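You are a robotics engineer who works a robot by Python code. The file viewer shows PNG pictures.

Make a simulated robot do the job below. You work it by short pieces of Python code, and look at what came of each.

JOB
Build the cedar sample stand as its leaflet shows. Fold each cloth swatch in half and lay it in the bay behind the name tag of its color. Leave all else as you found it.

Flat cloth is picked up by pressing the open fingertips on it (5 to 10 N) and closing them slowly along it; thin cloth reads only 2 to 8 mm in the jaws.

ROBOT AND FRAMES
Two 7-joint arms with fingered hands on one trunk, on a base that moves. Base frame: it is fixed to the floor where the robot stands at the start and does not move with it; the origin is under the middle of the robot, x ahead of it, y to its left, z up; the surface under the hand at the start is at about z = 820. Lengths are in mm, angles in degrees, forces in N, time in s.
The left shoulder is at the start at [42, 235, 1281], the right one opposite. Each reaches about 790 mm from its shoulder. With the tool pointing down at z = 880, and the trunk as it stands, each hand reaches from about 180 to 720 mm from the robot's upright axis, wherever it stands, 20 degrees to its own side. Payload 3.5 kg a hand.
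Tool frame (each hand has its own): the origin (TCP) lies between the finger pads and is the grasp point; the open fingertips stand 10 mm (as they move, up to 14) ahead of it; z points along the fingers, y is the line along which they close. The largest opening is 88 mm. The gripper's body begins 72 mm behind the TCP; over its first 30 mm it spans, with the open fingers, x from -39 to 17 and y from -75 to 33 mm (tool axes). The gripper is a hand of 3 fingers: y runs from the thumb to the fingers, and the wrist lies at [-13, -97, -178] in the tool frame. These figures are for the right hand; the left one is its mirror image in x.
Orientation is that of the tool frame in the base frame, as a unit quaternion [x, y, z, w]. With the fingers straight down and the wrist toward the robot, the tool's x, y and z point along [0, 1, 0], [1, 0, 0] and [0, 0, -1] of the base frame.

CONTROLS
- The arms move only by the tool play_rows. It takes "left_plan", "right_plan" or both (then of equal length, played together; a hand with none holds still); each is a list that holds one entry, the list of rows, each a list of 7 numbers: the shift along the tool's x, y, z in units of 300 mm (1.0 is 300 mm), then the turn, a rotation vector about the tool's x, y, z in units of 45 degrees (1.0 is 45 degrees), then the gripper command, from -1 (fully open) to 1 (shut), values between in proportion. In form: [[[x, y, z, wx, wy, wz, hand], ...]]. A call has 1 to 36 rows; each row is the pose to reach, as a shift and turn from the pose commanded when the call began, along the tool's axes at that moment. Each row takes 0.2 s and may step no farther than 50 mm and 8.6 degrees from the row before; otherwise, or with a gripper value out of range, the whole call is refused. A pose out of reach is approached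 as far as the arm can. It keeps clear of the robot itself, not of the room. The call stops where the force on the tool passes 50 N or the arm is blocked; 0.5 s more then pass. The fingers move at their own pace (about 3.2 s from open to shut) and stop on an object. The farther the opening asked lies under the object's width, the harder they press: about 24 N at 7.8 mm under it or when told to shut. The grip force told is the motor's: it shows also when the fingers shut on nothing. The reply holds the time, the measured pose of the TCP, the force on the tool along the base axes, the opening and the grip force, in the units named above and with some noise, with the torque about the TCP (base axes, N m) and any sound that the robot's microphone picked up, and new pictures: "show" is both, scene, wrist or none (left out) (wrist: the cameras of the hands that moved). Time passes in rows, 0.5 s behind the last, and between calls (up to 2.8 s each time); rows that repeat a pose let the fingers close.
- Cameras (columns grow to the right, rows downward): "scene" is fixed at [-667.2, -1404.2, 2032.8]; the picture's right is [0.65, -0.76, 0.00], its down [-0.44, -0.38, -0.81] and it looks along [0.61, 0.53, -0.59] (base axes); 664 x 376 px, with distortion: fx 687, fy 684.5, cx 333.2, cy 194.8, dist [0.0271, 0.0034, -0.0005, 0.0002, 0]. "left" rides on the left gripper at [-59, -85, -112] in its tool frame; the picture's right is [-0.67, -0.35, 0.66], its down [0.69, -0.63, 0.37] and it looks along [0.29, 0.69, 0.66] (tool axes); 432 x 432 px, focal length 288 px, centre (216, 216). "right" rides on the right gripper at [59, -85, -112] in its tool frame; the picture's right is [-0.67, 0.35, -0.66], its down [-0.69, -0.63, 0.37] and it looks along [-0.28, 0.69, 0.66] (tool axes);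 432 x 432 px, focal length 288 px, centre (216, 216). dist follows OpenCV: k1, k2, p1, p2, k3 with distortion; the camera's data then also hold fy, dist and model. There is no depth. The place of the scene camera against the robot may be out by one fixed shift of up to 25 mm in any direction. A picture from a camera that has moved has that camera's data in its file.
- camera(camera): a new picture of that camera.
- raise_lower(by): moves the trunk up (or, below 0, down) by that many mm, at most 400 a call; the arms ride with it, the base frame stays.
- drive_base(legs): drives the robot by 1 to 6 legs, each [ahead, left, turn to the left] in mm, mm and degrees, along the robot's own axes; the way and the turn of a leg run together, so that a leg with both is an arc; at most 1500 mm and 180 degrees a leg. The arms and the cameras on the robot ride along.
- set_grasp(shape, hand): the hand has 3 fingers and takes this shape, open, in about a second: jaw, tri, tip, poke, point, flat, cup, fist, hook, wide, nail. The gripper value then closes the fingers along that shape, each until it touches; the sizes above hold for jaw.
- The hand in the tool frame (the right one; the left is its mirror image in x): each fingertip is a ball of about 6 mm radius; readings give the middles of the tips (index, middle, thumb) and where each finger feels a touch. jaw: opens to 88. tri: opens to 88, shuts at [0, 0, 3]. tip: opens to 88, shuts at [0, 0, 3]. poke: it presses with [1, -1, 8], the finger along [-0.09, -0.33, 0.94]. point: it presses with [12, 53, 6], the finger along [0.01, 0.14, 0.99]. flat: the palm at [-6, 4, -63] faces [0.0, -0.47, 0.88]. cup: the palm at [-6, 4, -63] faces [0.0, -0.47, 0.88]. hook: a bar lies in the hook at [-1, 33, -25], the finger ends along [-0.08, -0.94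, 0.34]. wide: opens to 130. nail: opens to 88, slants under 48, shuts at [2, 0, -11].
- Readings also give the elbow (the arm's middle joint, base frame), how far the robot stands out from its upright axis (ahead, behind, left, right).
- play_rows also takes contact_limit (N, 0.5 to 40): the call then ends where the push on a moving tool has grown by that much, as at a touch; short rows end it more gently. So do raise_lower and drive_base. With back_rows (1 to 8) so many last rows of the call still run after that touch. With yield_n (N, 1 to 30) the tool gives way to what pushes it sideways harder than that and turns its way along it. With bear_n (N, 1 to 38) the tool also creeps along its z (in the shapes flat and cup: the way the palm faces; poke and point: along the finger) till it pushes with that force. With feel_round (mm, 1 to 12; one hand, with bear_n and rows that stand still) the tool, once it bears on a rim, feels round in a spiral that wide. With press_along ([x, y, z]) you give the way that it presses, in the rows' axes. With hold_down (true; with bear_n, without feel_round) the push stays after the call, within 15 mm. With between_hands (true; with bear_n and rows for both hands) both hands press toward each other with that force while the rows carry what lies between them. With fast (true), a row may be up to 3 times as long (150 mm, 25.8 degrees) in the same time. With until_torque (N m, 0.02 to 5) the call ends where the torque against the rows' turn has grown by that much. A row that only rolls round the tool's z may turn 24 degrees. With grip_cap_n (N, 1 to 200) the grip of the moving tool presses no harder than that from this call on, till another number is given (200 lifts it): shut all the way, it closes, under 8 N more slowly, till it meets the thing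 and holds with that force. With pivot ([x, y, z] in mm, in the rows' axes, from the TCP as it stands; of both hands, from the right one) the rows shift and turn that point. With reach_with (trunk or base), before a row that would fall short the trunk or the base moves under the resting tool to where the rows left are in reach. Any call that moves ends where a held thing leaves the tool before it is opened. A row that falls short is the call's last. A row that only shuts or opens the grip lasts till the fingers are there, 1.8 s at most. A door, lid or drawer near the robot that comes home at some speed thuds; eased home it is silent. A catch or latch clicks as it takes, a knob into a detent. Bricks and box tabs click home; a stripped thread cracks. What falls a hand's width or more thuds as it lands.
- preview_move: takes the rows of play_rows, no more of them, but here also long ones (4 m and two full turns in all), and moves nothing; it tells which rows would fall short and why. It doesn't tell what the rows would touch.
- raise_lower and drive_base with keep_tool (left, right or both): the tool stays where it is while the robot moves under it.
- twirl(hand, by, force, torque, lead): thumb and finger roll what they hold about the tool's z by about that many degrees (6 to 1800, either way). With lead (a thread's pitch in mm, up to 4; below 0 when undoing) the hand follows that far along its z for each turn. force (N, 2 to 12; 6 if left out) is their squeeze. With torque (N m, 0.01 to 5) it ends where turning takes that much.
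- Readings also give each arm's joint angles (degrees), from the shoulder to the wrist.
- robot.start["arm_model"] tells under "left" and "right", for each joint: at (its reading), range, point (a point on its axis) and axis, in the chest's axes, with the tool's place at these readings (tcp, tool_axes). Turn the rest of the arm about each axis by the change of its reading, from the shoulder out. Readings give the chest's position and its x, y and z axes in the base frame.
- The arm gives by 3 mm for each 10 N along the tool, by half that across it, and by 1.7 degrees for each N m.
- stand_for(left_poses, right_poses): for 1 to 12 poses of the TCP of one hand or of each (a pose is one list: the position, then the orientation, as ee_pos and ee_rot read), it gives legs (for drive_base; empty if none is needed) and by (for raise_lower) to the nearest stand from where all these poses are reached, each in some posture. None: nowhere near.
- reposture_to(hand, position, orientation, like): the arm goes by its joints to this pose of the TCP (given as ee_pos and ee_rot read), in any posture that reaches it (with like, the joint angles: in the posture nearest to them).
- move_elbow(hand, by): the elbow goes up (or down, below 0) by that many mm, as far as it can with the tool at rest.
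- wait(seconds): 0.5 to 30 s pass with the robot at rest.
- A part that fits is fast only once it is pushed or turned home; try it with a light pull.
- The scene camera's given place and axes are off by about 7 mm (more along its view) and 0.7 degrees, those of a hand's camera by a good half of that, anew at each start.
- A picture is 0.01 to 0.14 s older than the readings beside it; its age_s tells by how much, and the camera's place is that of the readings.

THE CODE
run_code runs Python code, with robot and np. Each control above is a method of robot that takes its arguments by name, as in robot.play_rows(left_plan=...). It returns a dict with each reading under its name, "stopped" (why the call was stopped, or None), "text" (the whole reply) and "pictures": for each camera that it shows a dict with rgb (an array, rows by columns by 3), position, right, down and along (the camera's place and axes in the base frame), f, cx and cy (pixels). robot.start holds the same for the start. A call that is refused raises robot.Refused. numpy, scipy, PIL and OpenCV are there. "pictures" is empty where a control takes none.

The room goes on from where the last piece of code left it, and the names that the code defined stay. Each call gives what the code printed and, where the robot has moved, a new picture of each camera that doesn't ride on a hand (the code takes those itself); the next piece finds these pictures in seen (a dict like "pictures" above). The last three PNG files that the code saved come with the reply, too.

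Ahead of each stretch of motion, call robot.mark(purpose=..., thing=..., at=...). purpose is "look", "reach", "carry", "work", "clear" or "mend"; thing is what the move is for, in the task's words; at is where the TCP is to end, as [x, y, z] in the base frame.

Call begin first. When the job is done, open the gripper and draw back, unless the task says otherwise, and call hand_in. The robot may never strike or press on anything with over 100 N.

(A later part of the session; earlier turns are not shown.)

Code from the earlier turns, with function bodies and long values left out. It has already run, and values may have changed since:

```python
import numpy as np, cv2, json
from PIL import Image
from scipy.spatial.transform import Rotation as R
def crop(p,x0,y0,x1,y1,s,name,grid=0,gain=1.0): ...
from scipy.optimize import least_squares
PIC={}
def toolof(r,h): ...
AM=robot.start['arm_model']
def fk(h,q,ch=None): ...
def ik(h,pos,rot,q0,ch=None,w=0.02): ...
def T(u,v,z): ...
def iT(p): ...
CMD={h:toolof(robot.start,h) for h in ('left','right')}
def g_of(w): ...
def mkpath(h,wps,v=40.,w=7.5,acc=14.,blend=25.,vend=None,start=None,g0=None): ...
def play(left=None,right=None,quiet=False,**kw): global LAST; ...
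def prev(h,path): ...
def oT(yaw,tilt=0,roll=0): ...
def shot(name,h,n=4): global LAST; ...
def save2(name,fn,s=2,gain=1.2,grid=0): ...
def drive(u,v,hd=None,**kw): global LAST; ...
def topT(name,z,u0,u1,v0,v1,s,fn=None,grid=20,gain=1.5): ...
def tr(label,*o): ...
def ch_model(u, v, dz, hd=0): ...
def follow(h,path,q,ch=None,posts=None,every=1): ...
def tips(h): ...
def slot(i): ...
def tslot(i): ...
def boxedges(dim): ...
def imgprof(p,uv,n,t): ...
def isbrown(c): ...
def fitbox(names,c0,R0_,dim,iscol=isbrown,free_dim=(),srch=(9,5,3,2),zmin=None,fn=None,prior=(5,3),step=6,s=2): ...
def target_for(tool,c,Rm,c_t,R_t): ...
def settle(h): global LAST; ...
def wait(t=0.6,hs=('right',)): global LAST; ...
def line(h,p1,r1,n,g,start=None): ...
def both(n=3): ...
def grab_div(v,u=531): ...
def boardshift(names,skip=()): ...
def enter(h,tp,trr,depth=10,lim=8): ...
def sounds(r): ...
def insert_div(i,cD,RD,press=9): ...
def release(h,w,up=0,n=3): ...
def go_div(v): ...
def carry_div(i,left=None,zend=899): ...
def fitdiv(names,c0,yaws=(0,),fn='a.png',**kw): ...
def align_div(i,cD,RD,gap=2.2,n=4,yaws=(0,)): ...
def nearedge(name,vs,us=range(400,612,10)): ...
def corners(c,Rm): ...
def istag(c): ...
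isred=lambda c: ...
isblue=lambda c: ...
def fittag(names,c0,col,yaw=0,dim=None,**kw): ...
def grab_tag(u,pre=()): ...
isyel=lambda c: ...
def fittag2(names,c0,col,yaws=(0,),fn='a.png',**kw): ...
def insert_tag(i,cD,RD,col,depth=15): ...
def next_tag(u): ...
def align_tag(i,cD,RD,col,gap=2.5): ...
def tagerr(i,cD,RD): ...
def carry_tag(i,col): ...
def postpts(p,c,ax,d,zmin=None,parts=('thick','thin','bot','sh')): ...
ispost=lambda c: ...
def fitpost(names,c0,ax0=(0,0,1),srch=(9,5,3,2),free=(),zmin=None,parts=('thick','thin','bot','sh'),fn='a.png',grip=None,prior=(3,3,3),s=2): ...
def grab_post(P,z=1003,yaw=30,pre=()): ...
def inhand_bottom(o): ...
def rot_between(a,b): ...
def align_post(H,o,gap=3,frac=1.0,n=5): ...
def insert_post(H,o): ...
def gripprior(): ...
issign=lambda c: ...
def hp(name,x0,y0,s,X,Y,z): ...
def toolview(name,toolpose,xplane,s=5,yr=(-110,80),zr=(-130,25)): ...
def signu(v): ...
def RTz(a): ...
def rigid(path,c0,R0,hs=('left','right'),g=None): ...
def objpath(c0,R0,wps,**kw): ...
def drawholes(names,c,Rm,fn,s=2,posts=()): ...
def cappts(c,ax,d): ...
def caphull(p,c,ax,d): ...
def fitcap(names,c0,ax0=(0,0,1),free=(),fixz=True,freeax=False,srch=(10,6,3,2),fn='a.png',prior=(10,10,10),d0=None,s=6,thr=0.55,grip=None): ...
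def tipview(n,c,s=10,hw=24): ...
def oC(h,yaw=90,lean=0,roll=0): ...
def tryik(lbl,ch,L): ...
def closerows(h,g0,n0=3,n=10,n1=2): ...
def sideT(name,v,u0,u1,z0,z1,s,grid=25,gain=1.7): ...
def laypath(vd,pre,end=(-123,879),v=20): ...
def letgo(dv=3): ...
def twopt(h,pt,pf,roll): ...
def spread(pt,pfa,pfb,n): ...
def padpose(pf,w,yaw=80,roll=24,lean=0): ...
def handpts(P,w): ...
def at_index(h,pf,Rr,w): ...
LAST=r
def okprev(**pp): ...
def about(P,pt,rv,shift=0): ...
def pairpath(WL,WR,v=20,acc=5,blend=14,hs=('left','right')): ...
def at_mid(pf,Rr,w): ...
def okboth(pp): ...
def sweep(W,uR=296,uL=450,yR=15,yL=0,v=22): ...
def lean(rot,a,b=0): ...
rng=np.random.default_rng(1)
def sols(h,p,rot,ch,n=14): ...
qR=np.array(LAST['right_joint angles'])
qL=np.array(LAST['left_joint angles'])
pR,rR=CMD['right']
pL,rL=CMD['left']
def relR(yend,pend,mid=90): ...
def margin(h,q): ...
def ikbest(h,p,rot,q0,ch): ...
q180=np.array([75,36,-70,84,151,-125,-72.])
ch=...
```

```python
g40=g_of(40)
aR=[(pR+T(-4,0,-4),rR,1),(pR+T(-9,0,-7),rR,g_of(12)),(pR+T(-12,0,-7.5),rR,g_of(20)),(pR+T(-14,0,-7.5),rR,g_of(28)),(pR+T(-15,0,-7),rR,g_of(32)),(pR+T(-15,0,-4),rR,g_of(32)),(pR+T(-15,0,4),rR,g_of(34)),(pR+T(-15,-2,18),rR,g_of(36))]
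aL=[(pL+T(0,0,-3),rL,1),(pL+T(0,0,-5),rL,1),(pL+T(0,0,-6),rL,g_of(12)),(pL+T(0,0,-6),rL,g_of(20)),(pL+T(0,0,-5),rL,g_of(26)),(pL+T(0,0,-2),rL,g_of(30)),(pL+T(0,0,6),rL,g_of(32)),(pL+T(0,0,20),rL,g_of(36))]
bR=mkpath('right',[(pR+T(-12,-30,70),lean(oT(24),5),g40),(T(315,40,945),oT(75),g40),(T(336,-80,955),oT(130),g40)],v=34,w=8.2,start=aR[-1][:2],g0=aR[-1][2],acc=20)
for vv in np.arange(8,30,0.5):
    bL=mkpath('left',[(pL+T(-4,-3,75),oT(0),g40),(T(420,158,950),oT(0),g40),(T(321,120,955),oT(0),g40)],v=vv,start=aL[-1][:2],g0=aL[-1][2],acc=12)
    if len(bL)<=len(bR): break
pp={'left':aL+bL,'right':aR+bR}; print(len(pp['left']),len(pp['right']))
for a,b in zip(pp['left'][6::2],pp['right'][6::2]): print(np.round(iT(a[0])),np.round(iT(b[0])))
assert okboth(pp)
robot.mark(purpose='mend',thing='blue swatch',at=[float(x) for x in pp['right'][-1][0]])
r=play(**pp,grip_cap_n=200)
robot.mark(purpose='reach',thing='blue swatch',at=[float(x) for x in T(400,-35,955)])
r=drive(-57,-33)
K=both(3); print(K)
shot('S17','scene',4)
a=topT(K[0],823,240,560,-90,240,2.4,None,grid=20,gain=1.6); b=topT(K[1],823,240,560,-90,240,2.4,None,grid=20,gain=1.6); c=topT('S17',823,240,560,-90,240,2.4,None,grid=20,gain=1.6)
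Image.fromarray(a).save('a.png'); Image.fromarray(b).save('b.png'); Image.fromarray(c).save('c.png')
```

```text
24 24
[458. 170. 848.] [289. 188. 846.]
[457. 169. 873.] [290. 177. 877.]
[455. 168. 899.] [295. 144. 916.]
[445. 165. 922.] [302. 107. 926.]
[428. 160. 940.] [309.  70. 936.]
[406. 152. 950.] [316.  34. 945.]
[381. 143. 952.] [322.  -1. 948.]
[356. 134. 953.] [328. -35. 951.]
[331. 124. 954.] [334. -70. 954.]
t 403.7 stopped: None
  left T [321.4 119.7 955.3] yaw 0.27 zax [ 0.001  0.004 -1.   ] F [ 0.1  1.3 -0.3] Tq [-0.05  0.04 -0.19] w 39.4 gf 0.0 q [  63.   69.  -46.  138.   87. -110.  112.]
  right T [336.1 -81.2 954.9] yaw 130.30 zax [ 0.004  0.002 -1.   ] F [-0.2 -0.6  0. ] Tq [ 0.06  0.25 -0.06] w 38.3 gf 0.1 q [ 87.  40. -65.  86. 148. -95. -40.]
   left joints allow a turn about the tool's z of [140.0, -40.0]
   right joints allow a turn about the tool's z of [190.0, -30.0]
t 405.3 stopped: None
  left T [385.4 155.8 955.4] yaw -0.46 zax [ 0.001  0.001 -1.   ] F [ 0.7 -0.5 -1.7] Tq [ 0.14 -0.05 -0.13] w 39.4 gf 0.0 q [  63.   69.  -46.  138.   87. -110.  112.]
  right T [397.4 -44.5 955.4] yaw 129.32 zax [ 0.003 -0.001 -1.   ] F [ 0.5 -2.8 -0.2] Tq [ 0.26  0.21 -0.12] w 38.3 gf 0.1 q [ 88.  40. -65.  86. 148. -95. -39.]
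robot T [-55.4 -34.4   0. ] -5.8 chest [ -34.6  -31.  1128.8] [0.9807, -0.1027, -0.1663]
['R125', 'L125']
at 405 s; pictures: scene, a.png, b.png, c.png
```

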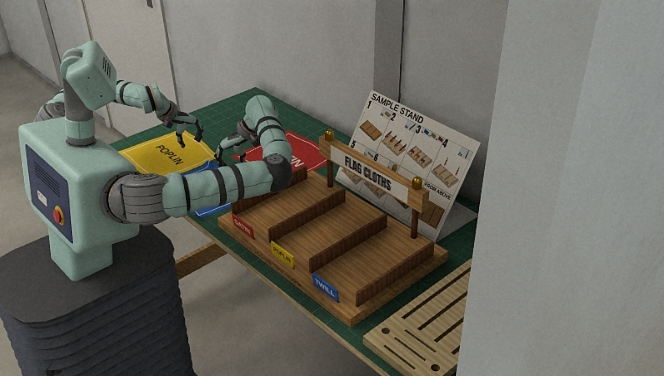

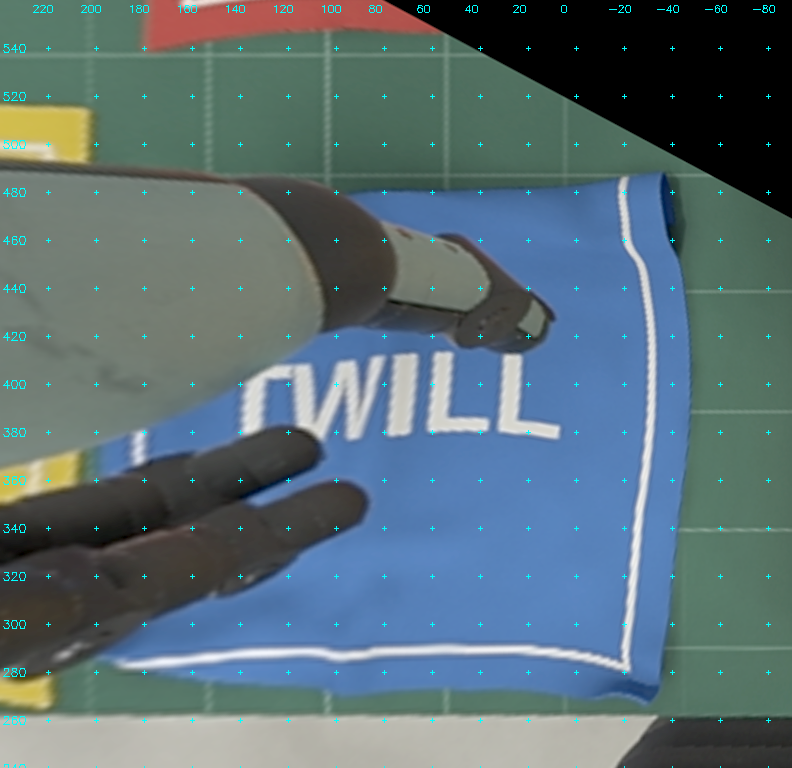

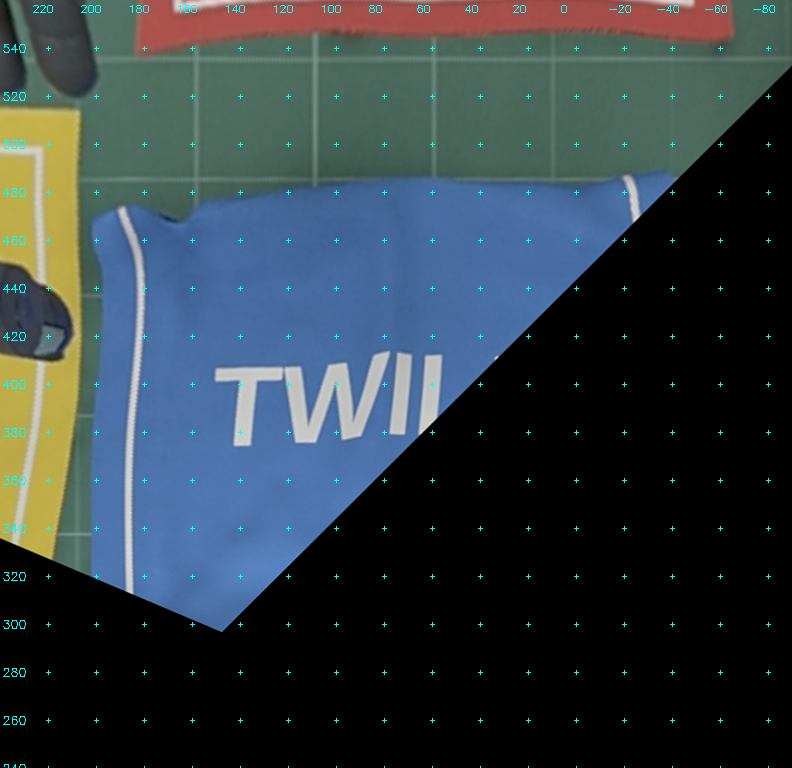

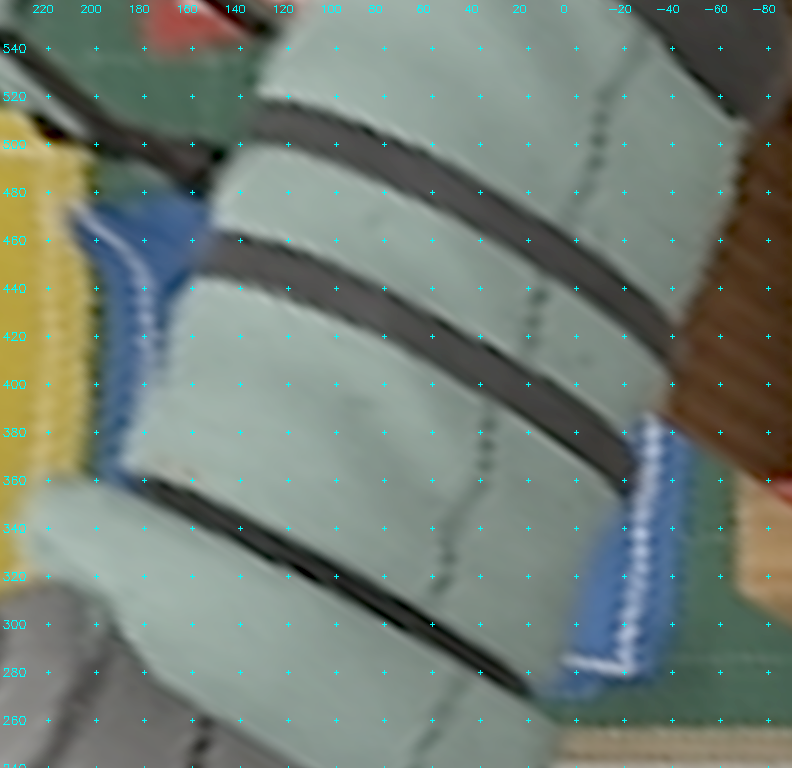

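```python
def tipsT(h,r=None):
    r=r or LAST; p,q=toolof(r,h); t=np.array(r[h+'_fingertips'],float)
    return np.round(np.array([iT(x) for x in t]),1),np.round(q.inv().apply(t-p),1)
for h in('left','right'): print(h,LAST[h+'_gripper_width'],tipsT(h))
seen_w={}
for n,p in PIC.items():
    if 'tips' in p and p.get('tool') is not None:
        pos,q=p['tool']; t=q.inv().apply(np.array(p['tips'],float)-pos); seen_w[n]=t
rows=sorted([(round(t[0,1]-t[2,1],1),n,np.round(t[:,1],1).tolist(),np.round(t[:,2],1).tolist()) for n,t in seen_w.items() if int(''.join(c for c in n if c.isdigit()) or 0)>88])
for x in rows: print(x)
print(list(PIC['R125'].keys()))
```

```text
left 39.4 (array([[ -8.5,  24.1,   2.3],
       [  6.1,  26.3,   2.3],
       [  2.7, -26. ,   2.5]]), array([[-136.3, -394.1,  952.4],
       [-134. , -379.6,  952.4],
       [-186.2, -382.5,  952.1]]))
right 38.3 (array([[  2.6,  26.3,   4.1],
       [-12.3,  25.4,   3.4],
       [  2.9, -26.4,   2.9]]), array([[261.8, 307.3, 950.2],
       [273.9, 316. , 950.9],
       [295. , 266.3, 951.4]]))
(np.float64(-72.2), 'L93', [-577.0, -578.0, -504.8], [1001.3, 999.9, 1001.5])
(np.float64(-66.2), 'L99', [-556.3, -554.6, -490.0], [594.8, 599.1, 601.0])
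(np.float64(-48.4), 'L97', [-567.7, -570.6, -519.3], [543.7, 548.2, 555.3])
(np.float64(-47.2), 'L98', [-507.7, -511.9, -460.5], [577.3, 581.8, 584.3])
(np.float64(-46.5), 'L96', [-522.8, -526.8, -476.3], [547.3, 551.5, 559.7])
(np.float64(-41.6), 'L100', [-732.9, -721.4, -691.4], [922.3, 922.8, 924.0])
(np.float64(-26.6), 'L94', [-572.5, -573.0, -545.9], [859.3, 858.4, 860.2])
(np.float64(-26.3), 'L95', [-546.1, -547.5, -519.8], [858.7, 858.5, 860.4])
(np.float64(-12.3), 'L103', [-548.7, -533.5, -536.4], [861.9, 862.4, 863.1])
(np.float64(-11.7), 'L118', [-436.8, -421.3, -425.1], [893.1, 891.5, 892.5])
(np.float64(-11.6), 'L125', [-394.1, -379.6, -382.5], [952.4, 952.4, 952.1])
(np.float64(-11.5), 'L101', [-551.8, -536.7, -540.2], [909.1, 909.7, 911.2])
(np.float64(-11.5), 'L102', [-551.4, -536.3, -539.9], [909.3, 909.9, 911.4])
(np.float64(-10.9), 'L89', [57.0, 60.3, 67.9], [1003.9, 1006.7, 1006.4])
(np.float64(-10.9), 'L90', [-462.4, -459.0, -451.5], [1039.6, 1042.3, 1042.1])
(np.float64(-10.9), 'L91', [-462.4, -459.0, -451.5], [1039.6, 1042.3, 1042.1])
(np.float64(-10.9), 'L92', [-588.3, -585.0, -577.4], [877.9, 880.6, 880.4])
(np.float64(-9.1), 'L105', [-527.7, -512.3, -518.6], [907.0, 906.1, 908.8])
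(np.float64(-9.0), 'L104', [-549.8, -534.1, -540.7], [856.1, 855.8, 858.0])
(np.float64(-9.0), 'L106', [-532.5, -517.1, -523.5], [888.7, 888.0, 890.6])
(np.float64(-9.0), 'L107', [-532.5, -517.1, -523.4], [888.9, 888.2, 890.8])
(np.float64(-9.0), 'L108', [-508.3, -492.9, -499.2], [888.9, 888.2, 890.8])
(np.float64(-9.0), 'L109', [-505.2, -489.8, -496.2], [949.2, 948.5, 951.1])
(np.float64(-9.0), 'L110', [-508.6, -493.2, -499.5], [930.0, 929.3, 931.9])
(np.float64(-9.0), 'L111', [-472.4, -457.0, -463.4], [876.8, 876.1, 878.7])
(np.float64(-8.8), 'L116', [-251.7, -238.4, -242.9], [854.7, 851.0, 858.8])
(np.float64(-8.8), 'L117', [-267.1, -254.8, -258.3], [861.8, 858.6, 865.8])
(np.float64(-8.2), 'L115', [-367.0, -354.6, -358.8], [841.4, 838.8, 846.0])
(np.float64(-7.9), 'L114', [-343.7, -331.3, -335.8], [836.8, 834.3, 841.3])
(np.float64(-6.7), 'L119', [-433.5, -420.9, -426.8], [891.9, 890.4, 891.2])
(np.float64(-6.5), 'L112', [-496.5, -481.0, -490.0], [873.6, 873.2, 872.5])
(np.float64(-6.3), 'L120', [-494.1, -481.3, -487.8], [951.7, 951.1, 952.4])
(np.float64(-6.3), 'L121', [-486.5, -473.8, -480.3], [1157.8, 1157.3, 1158.5])
(np.float64(-6.3), 'L122', [-486.5, -473.8, -480.3], [1157.8, 1157.3, 1158.5])
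(np.float64(-6.3), 'L124', [-465.8, -453.1, -459.5], [837.4, 836.8, 838.1])
(np.float64(-6.2), 'L123', [-454.3, -441.6, -448.1], [1155.4, 1154.8, 1156.1])
(np.float64(-5.9), 'L113', [-516.9, -502.1, -511.1], [870.5, 870.4, 871.2])
(np.float64(-2.3), 'R107', [-411.9, -425.6, -409.6], [735.1, 734.2, 746.3])
(np.float64(-1.0), 'R106', [-398.3, -414.2, -397.4], [860.3, 860.1, 861.2])
(np.float64(1.7), 'R103', [-340.6, -355.0, -342.3], [911.5, 913.0, 914.1])
(np.float64(1.7), 'R104', [-340.9, -355.3, -342.5], [911.5, 913.0, 914.1])
(np.float64(1.7), 'R105', [-342.2, -356.7, -343.9], [911.9, 913.3, 914.4])
(np.float64(4.3), 'R108', [-398.8, -416.3, -403.2], [736.8, 739.6, 743.0])
(np.float64(5.0), 'R114', [-272.4, -288.1, -277.3], [882.7, 882.9, 885.4])
(np.float64(5.0), 'R115', [-272.5, -288.2, -277.4], [882.7, 882.9, 885.4])
(np.float64(5.0), 'R116', [-272.3, -288.0, -277.2], [882.7, 882.9, 885.4])
(np.float64(5.0), 'R117', [-274.7, -290.4, -279.6], [882.0, 882.2, 884.7])
(np.float64(5.0), 'R118', [-272.3, -288.0, -277.2], [882.8, 883.0, 885.5])
(np.float64(5.0), 'R119', [-272.3, -288.0, -277.2], [882.8, 883.0, 885.5])
(np.float64(5.3), 'R113', [-272.3, -288.9, -277.5], [882.8, 883.2, 885.3])
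(np.float64(5.6), 'R120', [-219.6, -235.4, -225.2], [954.2, 954.3, 956.8])
(np.float64(6.0), 'R109', [-300.7, -316.4, -306.7], [941.7, 943.0, 945.3])
(np.float64(6.0), 'R110', [-302.7, -318.3, -308.6], [932.7, 934.0, 936.2])
(np.float64(6.0), 'R121', [-146.5, -163.1, -152.5], [1157.9, 1158.2, 1160.6])
(np.float64(6.0), 'R122', [-146.5, -163.1, -152.5], [1157.9, 1158.2, 1160.6])
(np.float64(6.0), 'R90', [466.7, 468.0, 460.7], [1038.5, 1038.0, 1040.3])
(np.float64(6.0), 'R91', [466.7, 468.0, 460.7], [1038.5, 1038.0, 1040.3])
(np.float64(6.1), 'R111', [-271.7, -287.4, -277.7], [883.0, 884.3, 886.6])
(np.float64(6.1), 'R112', [-274.6, -290.3, -280.6], [882.2, 883.5, 885.8])
(np.float64(6.1), 'R89', [-57.0, -55.9, -63.1], [1011.7, 1011.3, 1013.6])
(np.float64(6.1), 'R92', [589.8, 590.8, 583.6], [876.7, 876.3, 878.6])
(np.float64(6.8), 'R124', [-365.9, -383.2, -372.7], [805.5, 806.3, 808.3])
(np.float64(7.0), 'R123', [-237.7, -255.3, -244.7], [1155.6, 1157.7, 1160.1])
(np.float64(20.0), 'R101', [-66.1, -79.7, -86.1], [912.9, 914.3, 915.7])
(np.float64(20.7), 'R102', [-59.0, -73.9, -79.6], [808.6, 810.2, 818.6])
(np.float64(41.0), 'R125', [307.3, 316.0, 266.3], [950.2, 950.9, 951.4])
(np.float64(65.1), 'R100', [431.0, 424.3, 366.0], [969.8, 970.7, 972.5])
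(np.float64(71.9), 'R93', [582.0, 580.9, 510.1], [997.6, 998.3, 998.5])
(np.float64(71.9), 'R94', [581.7, 580.6, 509.8], [997.5, 998.2, 998.4])
(np.float64(71.9), 'R95', [581.9, 580.8, 510.0], [997.5, 998.2, 998.4])
(np.float64(71.9), 'R96', [581.9, 580.8, 510.0], [997.5, 998.2, 998.4])
(np.float64(71.9), 'R97', [581.6, 580.5, 509.7], [997.5, 998.2, 998.4])
(np.float64(71.9), 'R98', [581.7, 580.6, 509.8], [997.5, 998.2, 998.4])
(np.float64(71.9), 'R99', [581.5, 580.4, 509.6], [997.6, 998.3, 998.5])
['position', 'right', 'down', 'along', 'f', 'cx', 'cy', 'age_s', 'rgb', 'cam', 'tool', 'tips', 'sd']
at 405 s; pictures: none, as the robot has not moved
```

```python
rows=[]
for n,p in PIC.items():
    if 'tips' in p:
        t=np.array(p['tips'],float)
        if int(''.join(c for c in n if c.isdigit()) or 0)>84: rows.append((n[0],round(float(t[:2,1].mean()-t[2,1]),1),n,t.tolist()))
last=None
for x in sorted(rows):
    if x[3]!=last: print(x)
    last=x[3]
print(LAST['text'])
```

```text
('L', 6.2, 'L105', [[-7.0, 5.8, 1.8], [8.8, 8.9, 2.5], [1.6, 1.1, -0.1]])
('L', 6.5, 'L104', [[-7.0, 5.8, 1.8], [9.1, 9.3, 2.1], [1.6, 1.1, -0.1]])
('L', 8.9, 'L89', [[-6.2, 7.5, 3.2], [10.2, 2.5, 0.5], [-1.8, -3.9, 0.7]])
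('L', 9.1, 'L119', [[-4.6, 4.3, 3.7], [8.0, 2.4, 4.3], [1.1, -5.8, 4.0]])
('L', 9.2, 'L120', [[-4.6, 4.3, 3.7], [8.0, 2.4, 4.3], [0.7, -5.9, 3.0]])
('L', 10.6, 'L113', [[-4.8, 7.0, 3.2], [10.2, 7.6, 3.3], [0.0, -3.3, 2.5]])
('L', 11.7, 'L88', [[-5.0, 9.2, 2.9], [9.5, 5.3, 2.1], [-0.7, -4.4, 0.9]])
('L', 13.8, 'L112', [[-5.9, 7.7, 2.4], [9.8, 8.8, 2.8], [-0.7, -5.5, 3.5]])
('L', 26.8, 'L94', [[-5.7, 12.7, 2.6], [9.0, 12.7, 3.5], [-0.3, -14.1, 1.7]])
('L', 26.9, 'L95', [[-5.2, 12.9, 3.3], [9.0, 12.7, 3.5], [-0.3, -14.1, 1.7]])
('L', 27.2, 'L114', [[-4.5, 13.1, 3.5], [8.3, 13.8, 3.0], [-0.4, -13.8, 2.5]])
('L', 27.4, 'L116', [[-4.5, 13.1, 3.5], [9.3, 12.2, 2.8], [-0.2, -14.8, 2.5]])
('L', 28.2, 'L115', [[-4.5, 13.1, 3.5], [8.3, 13.8, 3.0], [-0.2, -14.8, 2.5]])
('L', 28.3, 'L117', [[-4.5, 13.1, 3.5], [8.4, 13.9, 2.3], [-0.2, -14.8, 2.5]])
('L', 31.2, 'L85', [[-4.5, 13.7, 3.7], [10.2, 15.3, 2.5], [0.0, -16.7, 1.8]])
('L', 47.7, 'L118', [[-6.3, 24.0, 3.1], [9.4, 24.1, 3.6], [0.5, -23.6, 3.1]])
('L', 49.9, 'L98', [[-4.7, 23.6, 3.0], [9.3, 24.8, 3.0], [-0.4, -25.7, 2.1]])
('L', 50.7, 'L96', [[-6.0, 25.1, 2.7], [9.3, 24.8, 3.0], [0.3, -25.7, 2.1]])
('L', 51.2, 'L125', [[-6.0, 24.8, 2.3], [8.7, 25.5, 2.3], [0.0, -26.1, 2.5]])
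('L', 51.4, 'L97', [[-6.0, 25.1, 2.7], [9.3, 24.8, 3.0], [1.5, -26.4, 1.9]])
('L', 56.0, 'L103', [[-5.8, 27.9, 4.1], [9.4, 27.9, 3.5], [0.5, -28.1, 2.8]])
('L', 57.0, 'L100', [[-5.8, 27.9, 4.1], [9.4, 27.9, 3.5], [-0.1, -29.1, 2.2]])
('L', 65.8, 'L99', [[-4.7, 35.8, 2.8], [8.9, 32.1, 3.3], [0.3, -31.9, 2.3]])
('L', 69.8, 'L86', [[-4.6, 35.1, 4.4], [10.3, 34.0, 2.3], [0.4, -35.3, 3.3]])
('L', 70.3, 'L87', [[-4.7, 36.1, 4.5], [10.3, 34.0, 2.3], [0.4, -35.3, 3.3]])
('L', 72.8, 'L93', [[-4.5, 35.2, 2.3], [9.2, 34.8, 3.6], [-0.1, -37.8, 1.9]])
('R', 5.3, 'R124', [[5.8, 6.6, 4.0], [-11.3, 4.1, 2.6], [0.1, 0.0, 0.2]])
('R', 5.8, 'R121', [[5.0, 7.4, 2.9], [-11.3, 4.1, 2.6], [0.1, 0.0, 0.2]])
('R', 5.8, 'R123', [[5.9, 7.4, 4.7], [-11.3, 4.1, 2.6], [0.1, 0.0, 0.2]])
('R', 6.2, 'R113', [[5.1, 7.9, 2.8], [-11.5, 5.0, 2.4], [-0.1, 0.3, 0.3]])
('R', 6.2, 'R115', [[5.0, 7.4, 2.9], [-10.7, 5.0, 2.7], [0.1, 0.0, 0.2]])
('R', 6.7, 'R89', [[4.5, 4.8, 2.3], [-10.7, 7.4, 2.8], [-3.0, -0.6, 0.5]])
('R', 7.2, 'R114', [[5.0, 7.4, 2.9], [-10.7, 5.0, 2.7], [0.1, -1.0, 0.2]])
('R', 7.2, 'R88', [[10.5, 3.0, 0.9], [-8.7, 7.5, 1.7], [0.8, -2.0, -0.9]])
('R', 7.4, 'R108', [[7.9, 7.8, 3.5], [-10.0, 6.1, 1.3], [2.3, -0.5, -1.0]])
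('R', 7.7, 'R109', [[5.7, 7.0, 2.6], [-10.0, 6.1, 1.3], [-0.3, -1.1, -1.0]])
('R', 32.9, 'R85', [[5.0, 14.0, 3.4], [-10.2, 14.8, 2.7], [0.2, -18.5, 1.8]])
('R', 47.0, 'R107', [[5.2, 22.6, 3.4], [-8.6, 23.1, 4.5], [0.2, -24.2, 1.9]])
('R', 47.2, 'R106', [[6.5, 23.1, 2.8], [-9.6, 22.8, 3.0], [0.2, -24.2, 1.9]])
('R', 52.8, 'R125', [[5.3, 25.9, 4.1], [-9.6, 26.5, 3.4], [0.2, -26.6, 2.9]])
('R', 58.3, 'R103', [[4.9, 28.7, 3.7], [-9.6, 28.2, 2.3], [-0.6, -29.9, 1.4]])
('R', 70.9, 'R86', [[5.9, 35.7, 4.4], [-9.9, 36.4, 4.1], [0.3, -34.9, 3.5]])
('R', 71.2, 'R87', [[5.3, 36.4, 3.4], [-9.5, 36.1, 3.6], [0.3, -34.9, 3.5]])
('R', 71.9, 'R93', [[4.7, 35.9, 3.4], [-9.3, 36.2, 2.8], [0.0, -35.9, 2.5]])
('R', 72.5, 'R100', [[4.7, 35.9, 3.4], [-9.3, 36.2, 2.8], [-0.3, -36.5, 1.8]])
('R', 73.0, 'R102', [[5.9, 36.8, 3.5], [-9.3, 36.2, 2.8], [-0.3, -36.5, 1.8]])
time_s: 405.3
left_ee_pos: [399.3, 115.6, 955.4]
left_ee_rot: [0.745, 0.667, 0.001, 0.0]
left_wrist_force: [0.6, -0.6, -1.7]
left_torque: [0.13, -0.06, -0.13]
left_gripper_width: 39.4
left_gripper_force: 0.0
left_shape: jaw
left_fingertips: [[-6.0, 24.8, 2.3], [8.7, 25.5, 2.3], [0.0, -26.1, 2.5]]
left_joint angles: [62.7, 69.2, -45.8, 137.6, 87.3, -109.9, 111.8]
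left_elbow: [249.0, 418.0, 1095.0]
right_ee_pos: [390.8, -84.8, 955.4]
right_ee_rot: [-0.288, 0.958, -0.001, 0.001]
right_wrist_force: [0.2, -2.8, -0.2]
right_torque: [0.28, 0.18, -0.12]
right_gripper_width: 38.3
right_gripper_force: 0.1
right_shape: jaw
right_fingertips: [[5.3, 25.9, 4.1], [-9.6, 26.5, 3.4], [0.2, -26.6, 2.9]]
right_joint angles: [87.5, 39.8, -65.1, 86.4, 147.5, -94.6, -39.4]
right_elbow: [273.0, -385.0, 1118.0]
trunk travel left (down, up): [-207.0, 248.0]
robot x, y, heading: [-58.6, -28.6, -5.8]
stands out: [580.0, 260.0, 540.0, 390.0]
chest position: [-37.6, -27.3, 1128.8]
chest axes: [[0.9807, -0.1027, -0.1663], [0.104, 0.9946, -0.0009], [0.1655, -0.0164, 0.9861]]
at 405 s; pictures: none, as the robot has not moved
```

```python
PL,PR=T(390,174,834),T(392,-15,834)
for yw in (180,176,172,168):
    pR_=mkpath('right',[(T(394,-24,895),oT(129+(yw-129)*.62),g40),(PR+T(0,0,18),oT(yw),g40),(PR,oT(yw),g40)],v=20,w=7.5,acc=8,blend=14)
    for vv in np.arange(8,30,0.5):
        pL_=mkpath('left',[(T(389,171,885),oT(0),g40),(PL,oT(0),g40)],v=vv,acc=6,blend=14)
        if len(pL_)<=len(pR_): break
    pp={'left':pL_,'right':pR_}; ok=okboth(pp); print(yw,len(pL_),len(pR_),ok)
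    if ok: break
q=follow('right',pp['right'],np.array(LAST['right_joint angles']),None,None,2)
```

```text
180 10 10 True
    [397. -43. 950.] [ 87.  39. -65.  84. 148. -97. -42.] 0.0 elbow [ 315. -347. 1114.] clear 385
    [396. -35. 927.] [  87.   33.  -67.   78.  152. -105.  -50.] 0.0 elbow [ 320. -319. 1101.] clear 410
    [394. -26. 900.] [  87.   26.  -69.   70.  155. -115.  -59.] 0.0 elbow [ 322. -284. 1089.] clear 442
    [393. -19. 870.] [  87.   19.  -71.   62.  156. -124.  -68.] 0.0 elbow [ 320. -250. 1077.] clear 475
    [392. -15. 841.] [  85.   14.  -72.   56.  154. -128.  -75.] 0.0 elbow [ 315. -227. 1062.] clear 494
    [392. -15. 834.] [  85.   13.  -72.   55.  153. -128.  -76.] 0.0 elbow [ 314. -225. 1058.] clear 495
at 405 s; pictures: scene
```

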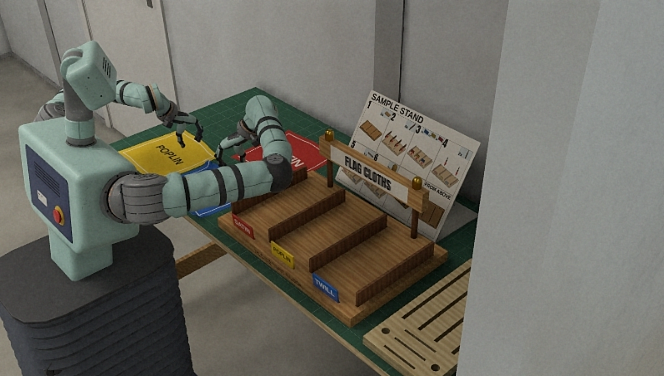

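```python
robot.mark(purpose='reach',thing='blue swatch',at=[float(x) for x in PR])
r=play(**pp)
K=both(3); print(K)
a=topT(K[0],822,240,560,-90,240,2.4,None,grid=20,gain=1.6); b=topT(K[1],822,240,560,-90,240,2.4,None,grid=20,gain=1.6)
Image.fromarray(a).save('a.png'); Image.fromarray(b).save('b.png')
def thumbstill(h,w0=40,n0=5,step=4.,trav=21.,inward=None,n1=3):
    """close with the thumb standing still: the tool walks toward the thumb as the pads come in"""
    p0,r0=CMD[h]; y=r0.apply([0,1,0]); y[2]=0; y/=np.linalg.norm(y); n=int(round(w0/step)); inw=np.zeros(3) if inward is None else inward
    out=[(p0,r0,g_of(w0))]*n0
    for i in range(1,n+1): out.append((p0+(-y*trav+inw)*i/n,r0,g_of(w0*(1-i/n))))
    return out+[out[-1]]*n1
pp={h:thumbstill(h) for h in('left','right')}; print(okboth(pp))
```

```text
t 407.7 stopped: None
  left T [390.2 173.8 834. ] yaw -0.14 zax [ 0.  0. -1.] F [-0.4  1.2 -0.8] Tq [-0.02 -0.17 -0.22] w 39.4 gf 0.1 q [ 44.  64. -51. 131.  59. -94. 102.]
  right T [391.7 -15.2 833.1] yaw -179.82 zax [-0.     0.003 -1.   ] F [-1.6 -4.6  0.7] Tq [ 0.51 -0.05 -0.16] w 38.3 gf 0.1 q [  84.   13.  -71.   55.  153. -128.  -75.]
   left joints allow a turn about the tool's z of [310.0, -40.0]
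   right joints allow a turn about the tool's z of [200.0, -140.0]
['R126', 'L126']
True
at 408 s; pictures: scene, a.png, b.png
```

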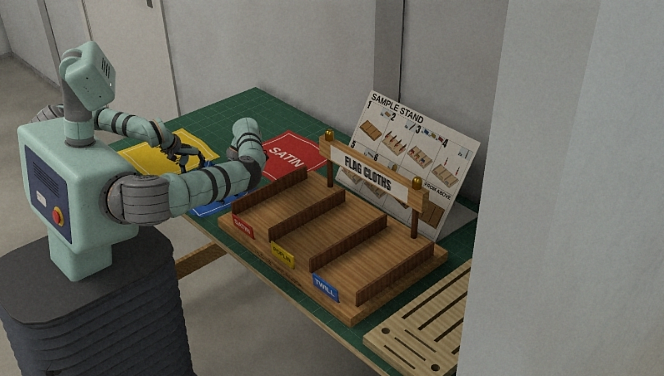

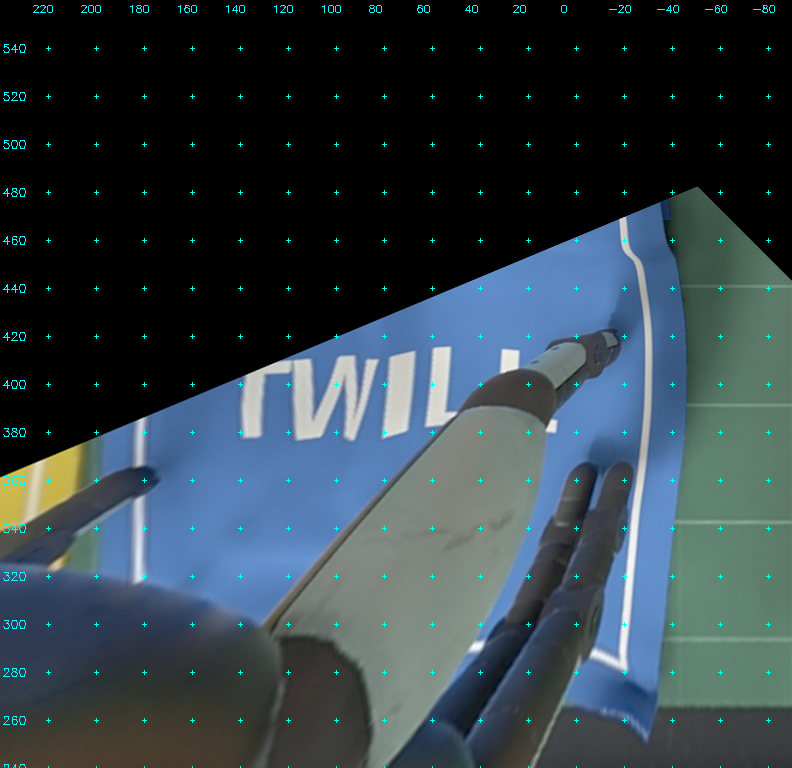

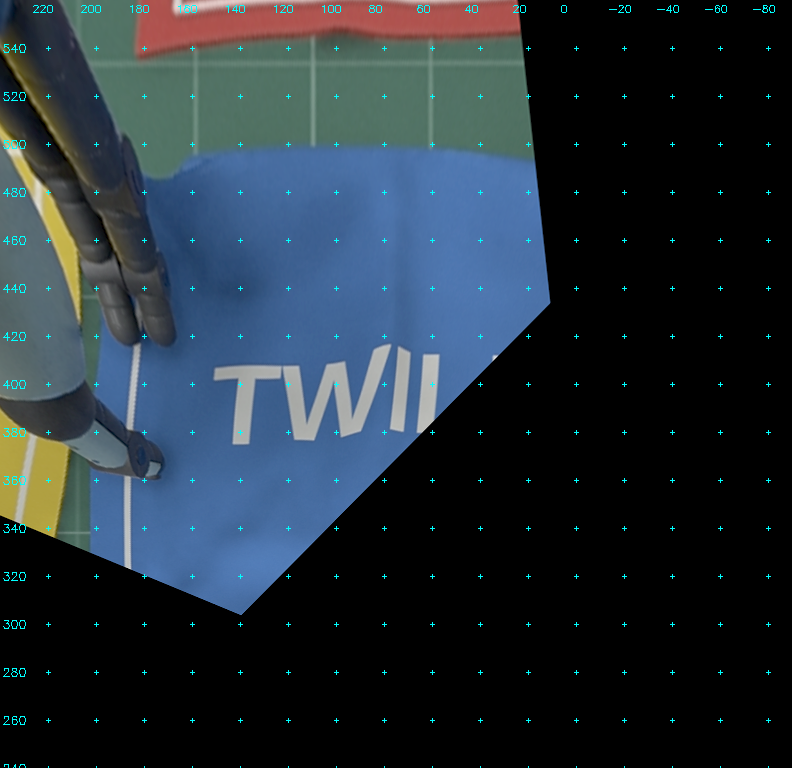

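```python
pp={h:thumbstill(h,n0=6) for h in('left','right')}
robot.mark(purpose='work',thing='blue swatch',at=[float(x) for x in pp['right'][-1][0]])
r=play(**pp,bear_n=7)
tips('left');tips('right')
K=both(3); print(K)
a=topT(K[0],822,240,560,-90,240,2.4,None,grid=20,gain=1.6); b=topT(K[1],822,240,560,-90,240,2.4,None,grid=20,gain=1.6)
Image.fromarray(np.hstack([a,b])).save('c.png'); save2(K[0],'a.png',2,1.3); save2(K[1],'b.png',2,1.3)
```

```text
t 411.1 stopped: stopped in row 15 (right hand): the held thing left the tool; the commanded pose is now the measured one
  left T [376.6 175.3 830.6] yaw 0.02 zax [ 0.013  0.002 -1.   ] F [0.1 2.2 3.8] Tq [ 0.   -0.02 -0.22] w 6.8 gf 22.7 q [ 42.  65. -51. 133.  56. -95. 104.]
  right T [407.1 -14.3 828.9] yaw -179.98 zax [-0.006 -0.    -1.   ] F [-2.6 -1.5  0.8] Tq [ 0.09 -0.18 -0.06] w 7.8 gf 23.8 q [  86.   10.  -71.   46.  154. -132.  -78.]
   left joints allow a turn about the tool's z of [310.0, -40.0]
   right joints allow a turn about the tool's z of [210.0, -140.0]
   stopped in row 15 (right hand) the held thing left the tool; the commanded pose is now the measured one
left tips [[-3.2, 3.6, 0.8], [8.9, 6.0, 0.6], [-0.3, -2.8, -0.9]] []
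right tips [[4.6, 7.3, 1.5], [-9.5, 8.7, 2.5], [0.8, 0.0, -0.5]] []
['R127', 'L127']
at 411 s; pictures: scene, c.png, a.png, b.png
```

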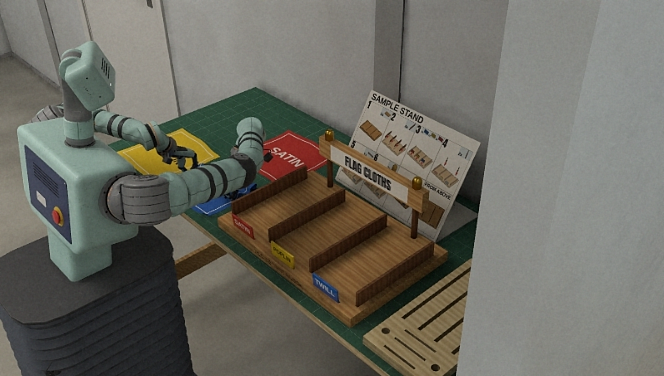

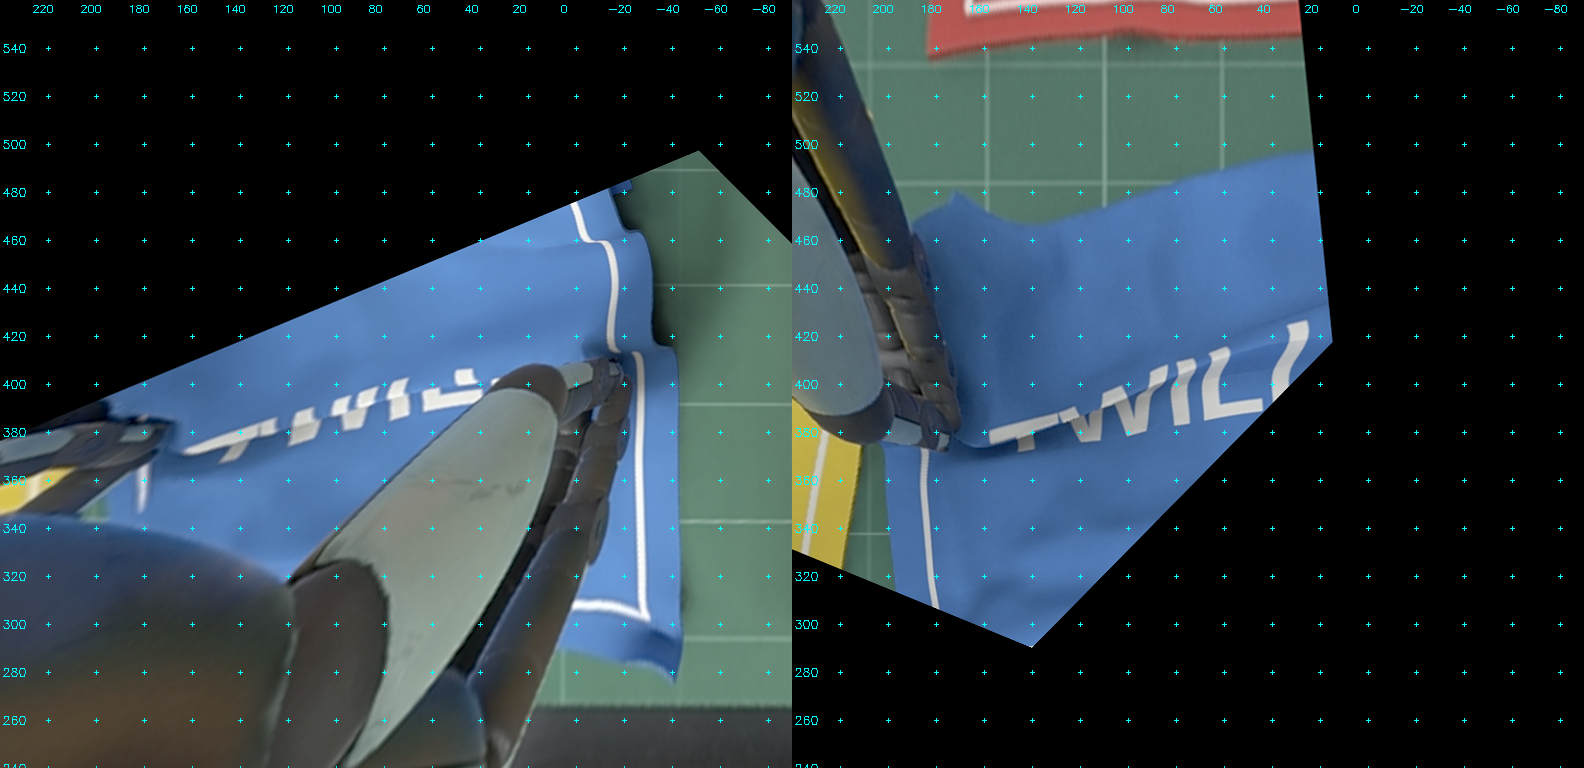

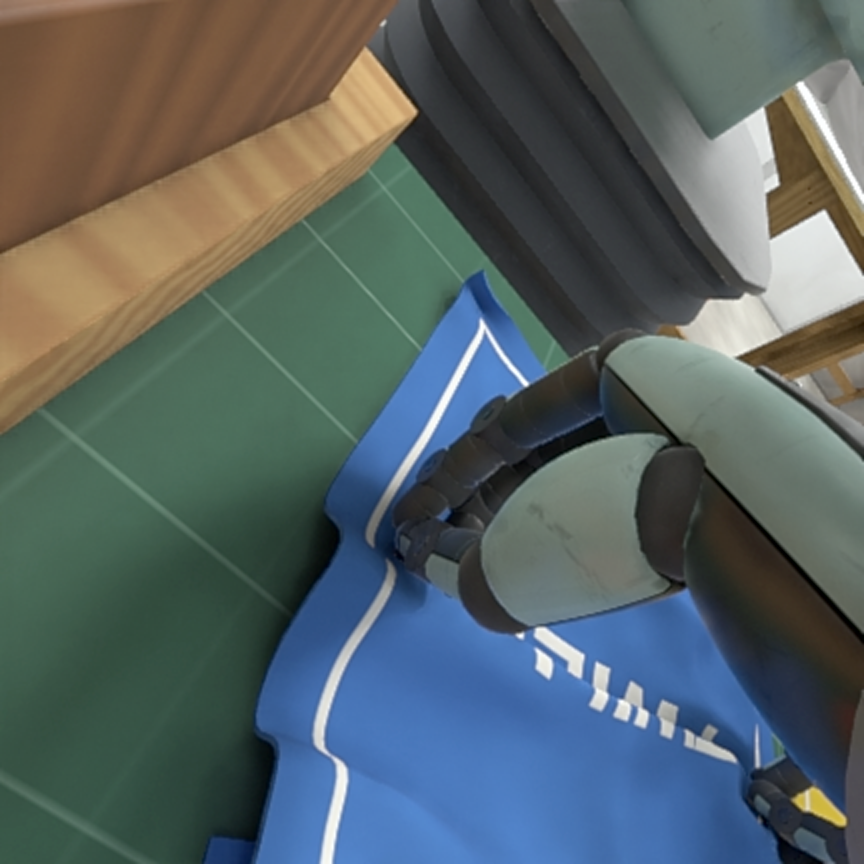

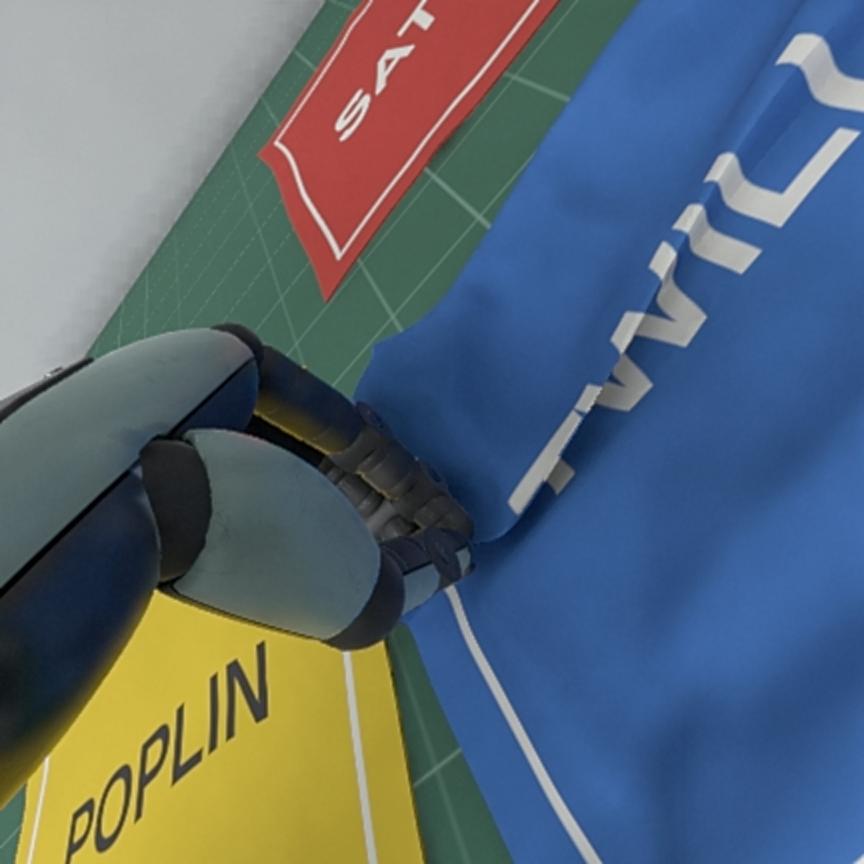

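```python
shot('R128','right',6); shot('L128','left',6); shot('S18','scene',4)
crop(PIC['R128'],140,215,300,345,6,'a.png',0,1.9); crop(PIC['L128'],190,215,310,325,7,'b.png',0,1.9); crop(PIC['S18'],160,140,280,230,7,'c.png',0,1.5)
r=robot.camera(camera='right'); print([k for k in r.keys()]); print(LAST['text'])
```

```text
['stopped', 'text', 'taken', 'pictures']
time_s: 411.1
left_ee_pos: [392.5, 135.9, 830.6]
left_ee_rot: [0.742, 0.67, 0.005, 0.004]
left_wrist_force: [0.3, 2.2, 3.8]
left_torque: [0.0, -0.02, -0.22]
left_gripper_width: 6.8
left_gripper_force: 22.7
left_shape: jaw
left_fingertips: [[-3.2, 3.6, 0.8], [8.9, 6.0, 0.6], [-0.3, -2.8, -0.9]]
left_joint angles: [42.1, 65.0, -50.8, 133.4, 56.3, -95.2, 103.6]
left_elbow: [205.0, 431.0, 1019.0]
right_ee_pos: [403.5, -55.8, 828.9]
right_ee_rot: [-0.67, 0.742, 0.002, -0.002]
right_wrist_force: [-2.7, -1.2, 0.8]
right_torque: [0.07, -0.19, -0.06]
right_gripper_width: 7.8
right_gripper_force: 23.8
right_shape: jaw
right_fingertips: [[4.6, 7.3, 1.5], [-9.5, 8.7, 2.5], [0.8, 0.0, -0.5]]
right_joint angles: [85.5, 9.9, -70.9, 46.4, 153.8, -131.5, -77.9]
right_elbow: [285.0, -240.0, 1058.0]
left joints allow a turn about the tool's z of: [310.0, -40.0]
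right joints allow a turn about the tool's z of: [210.0, -140.0]
trunk travel left (down, up): [-207.0, 248.0]
robot x, y, heading: [-58.8, -28.7, -5.8]
stands out: [620.0, 260.0, 550.0, 300.0]
chest position: [-38.6, -26.9, 1128.7]
chest axes: [[0.9808, -0.1027, -0.1657], [0.1039, 0.9946, -0.0014], [0.165, -0.0159, 0.9862]]
stopped in row 15 (right hand): the held thing left the tool; the commanded pose is now the measured one
at 411 s; pictures: a.png, b.png, c.png
```

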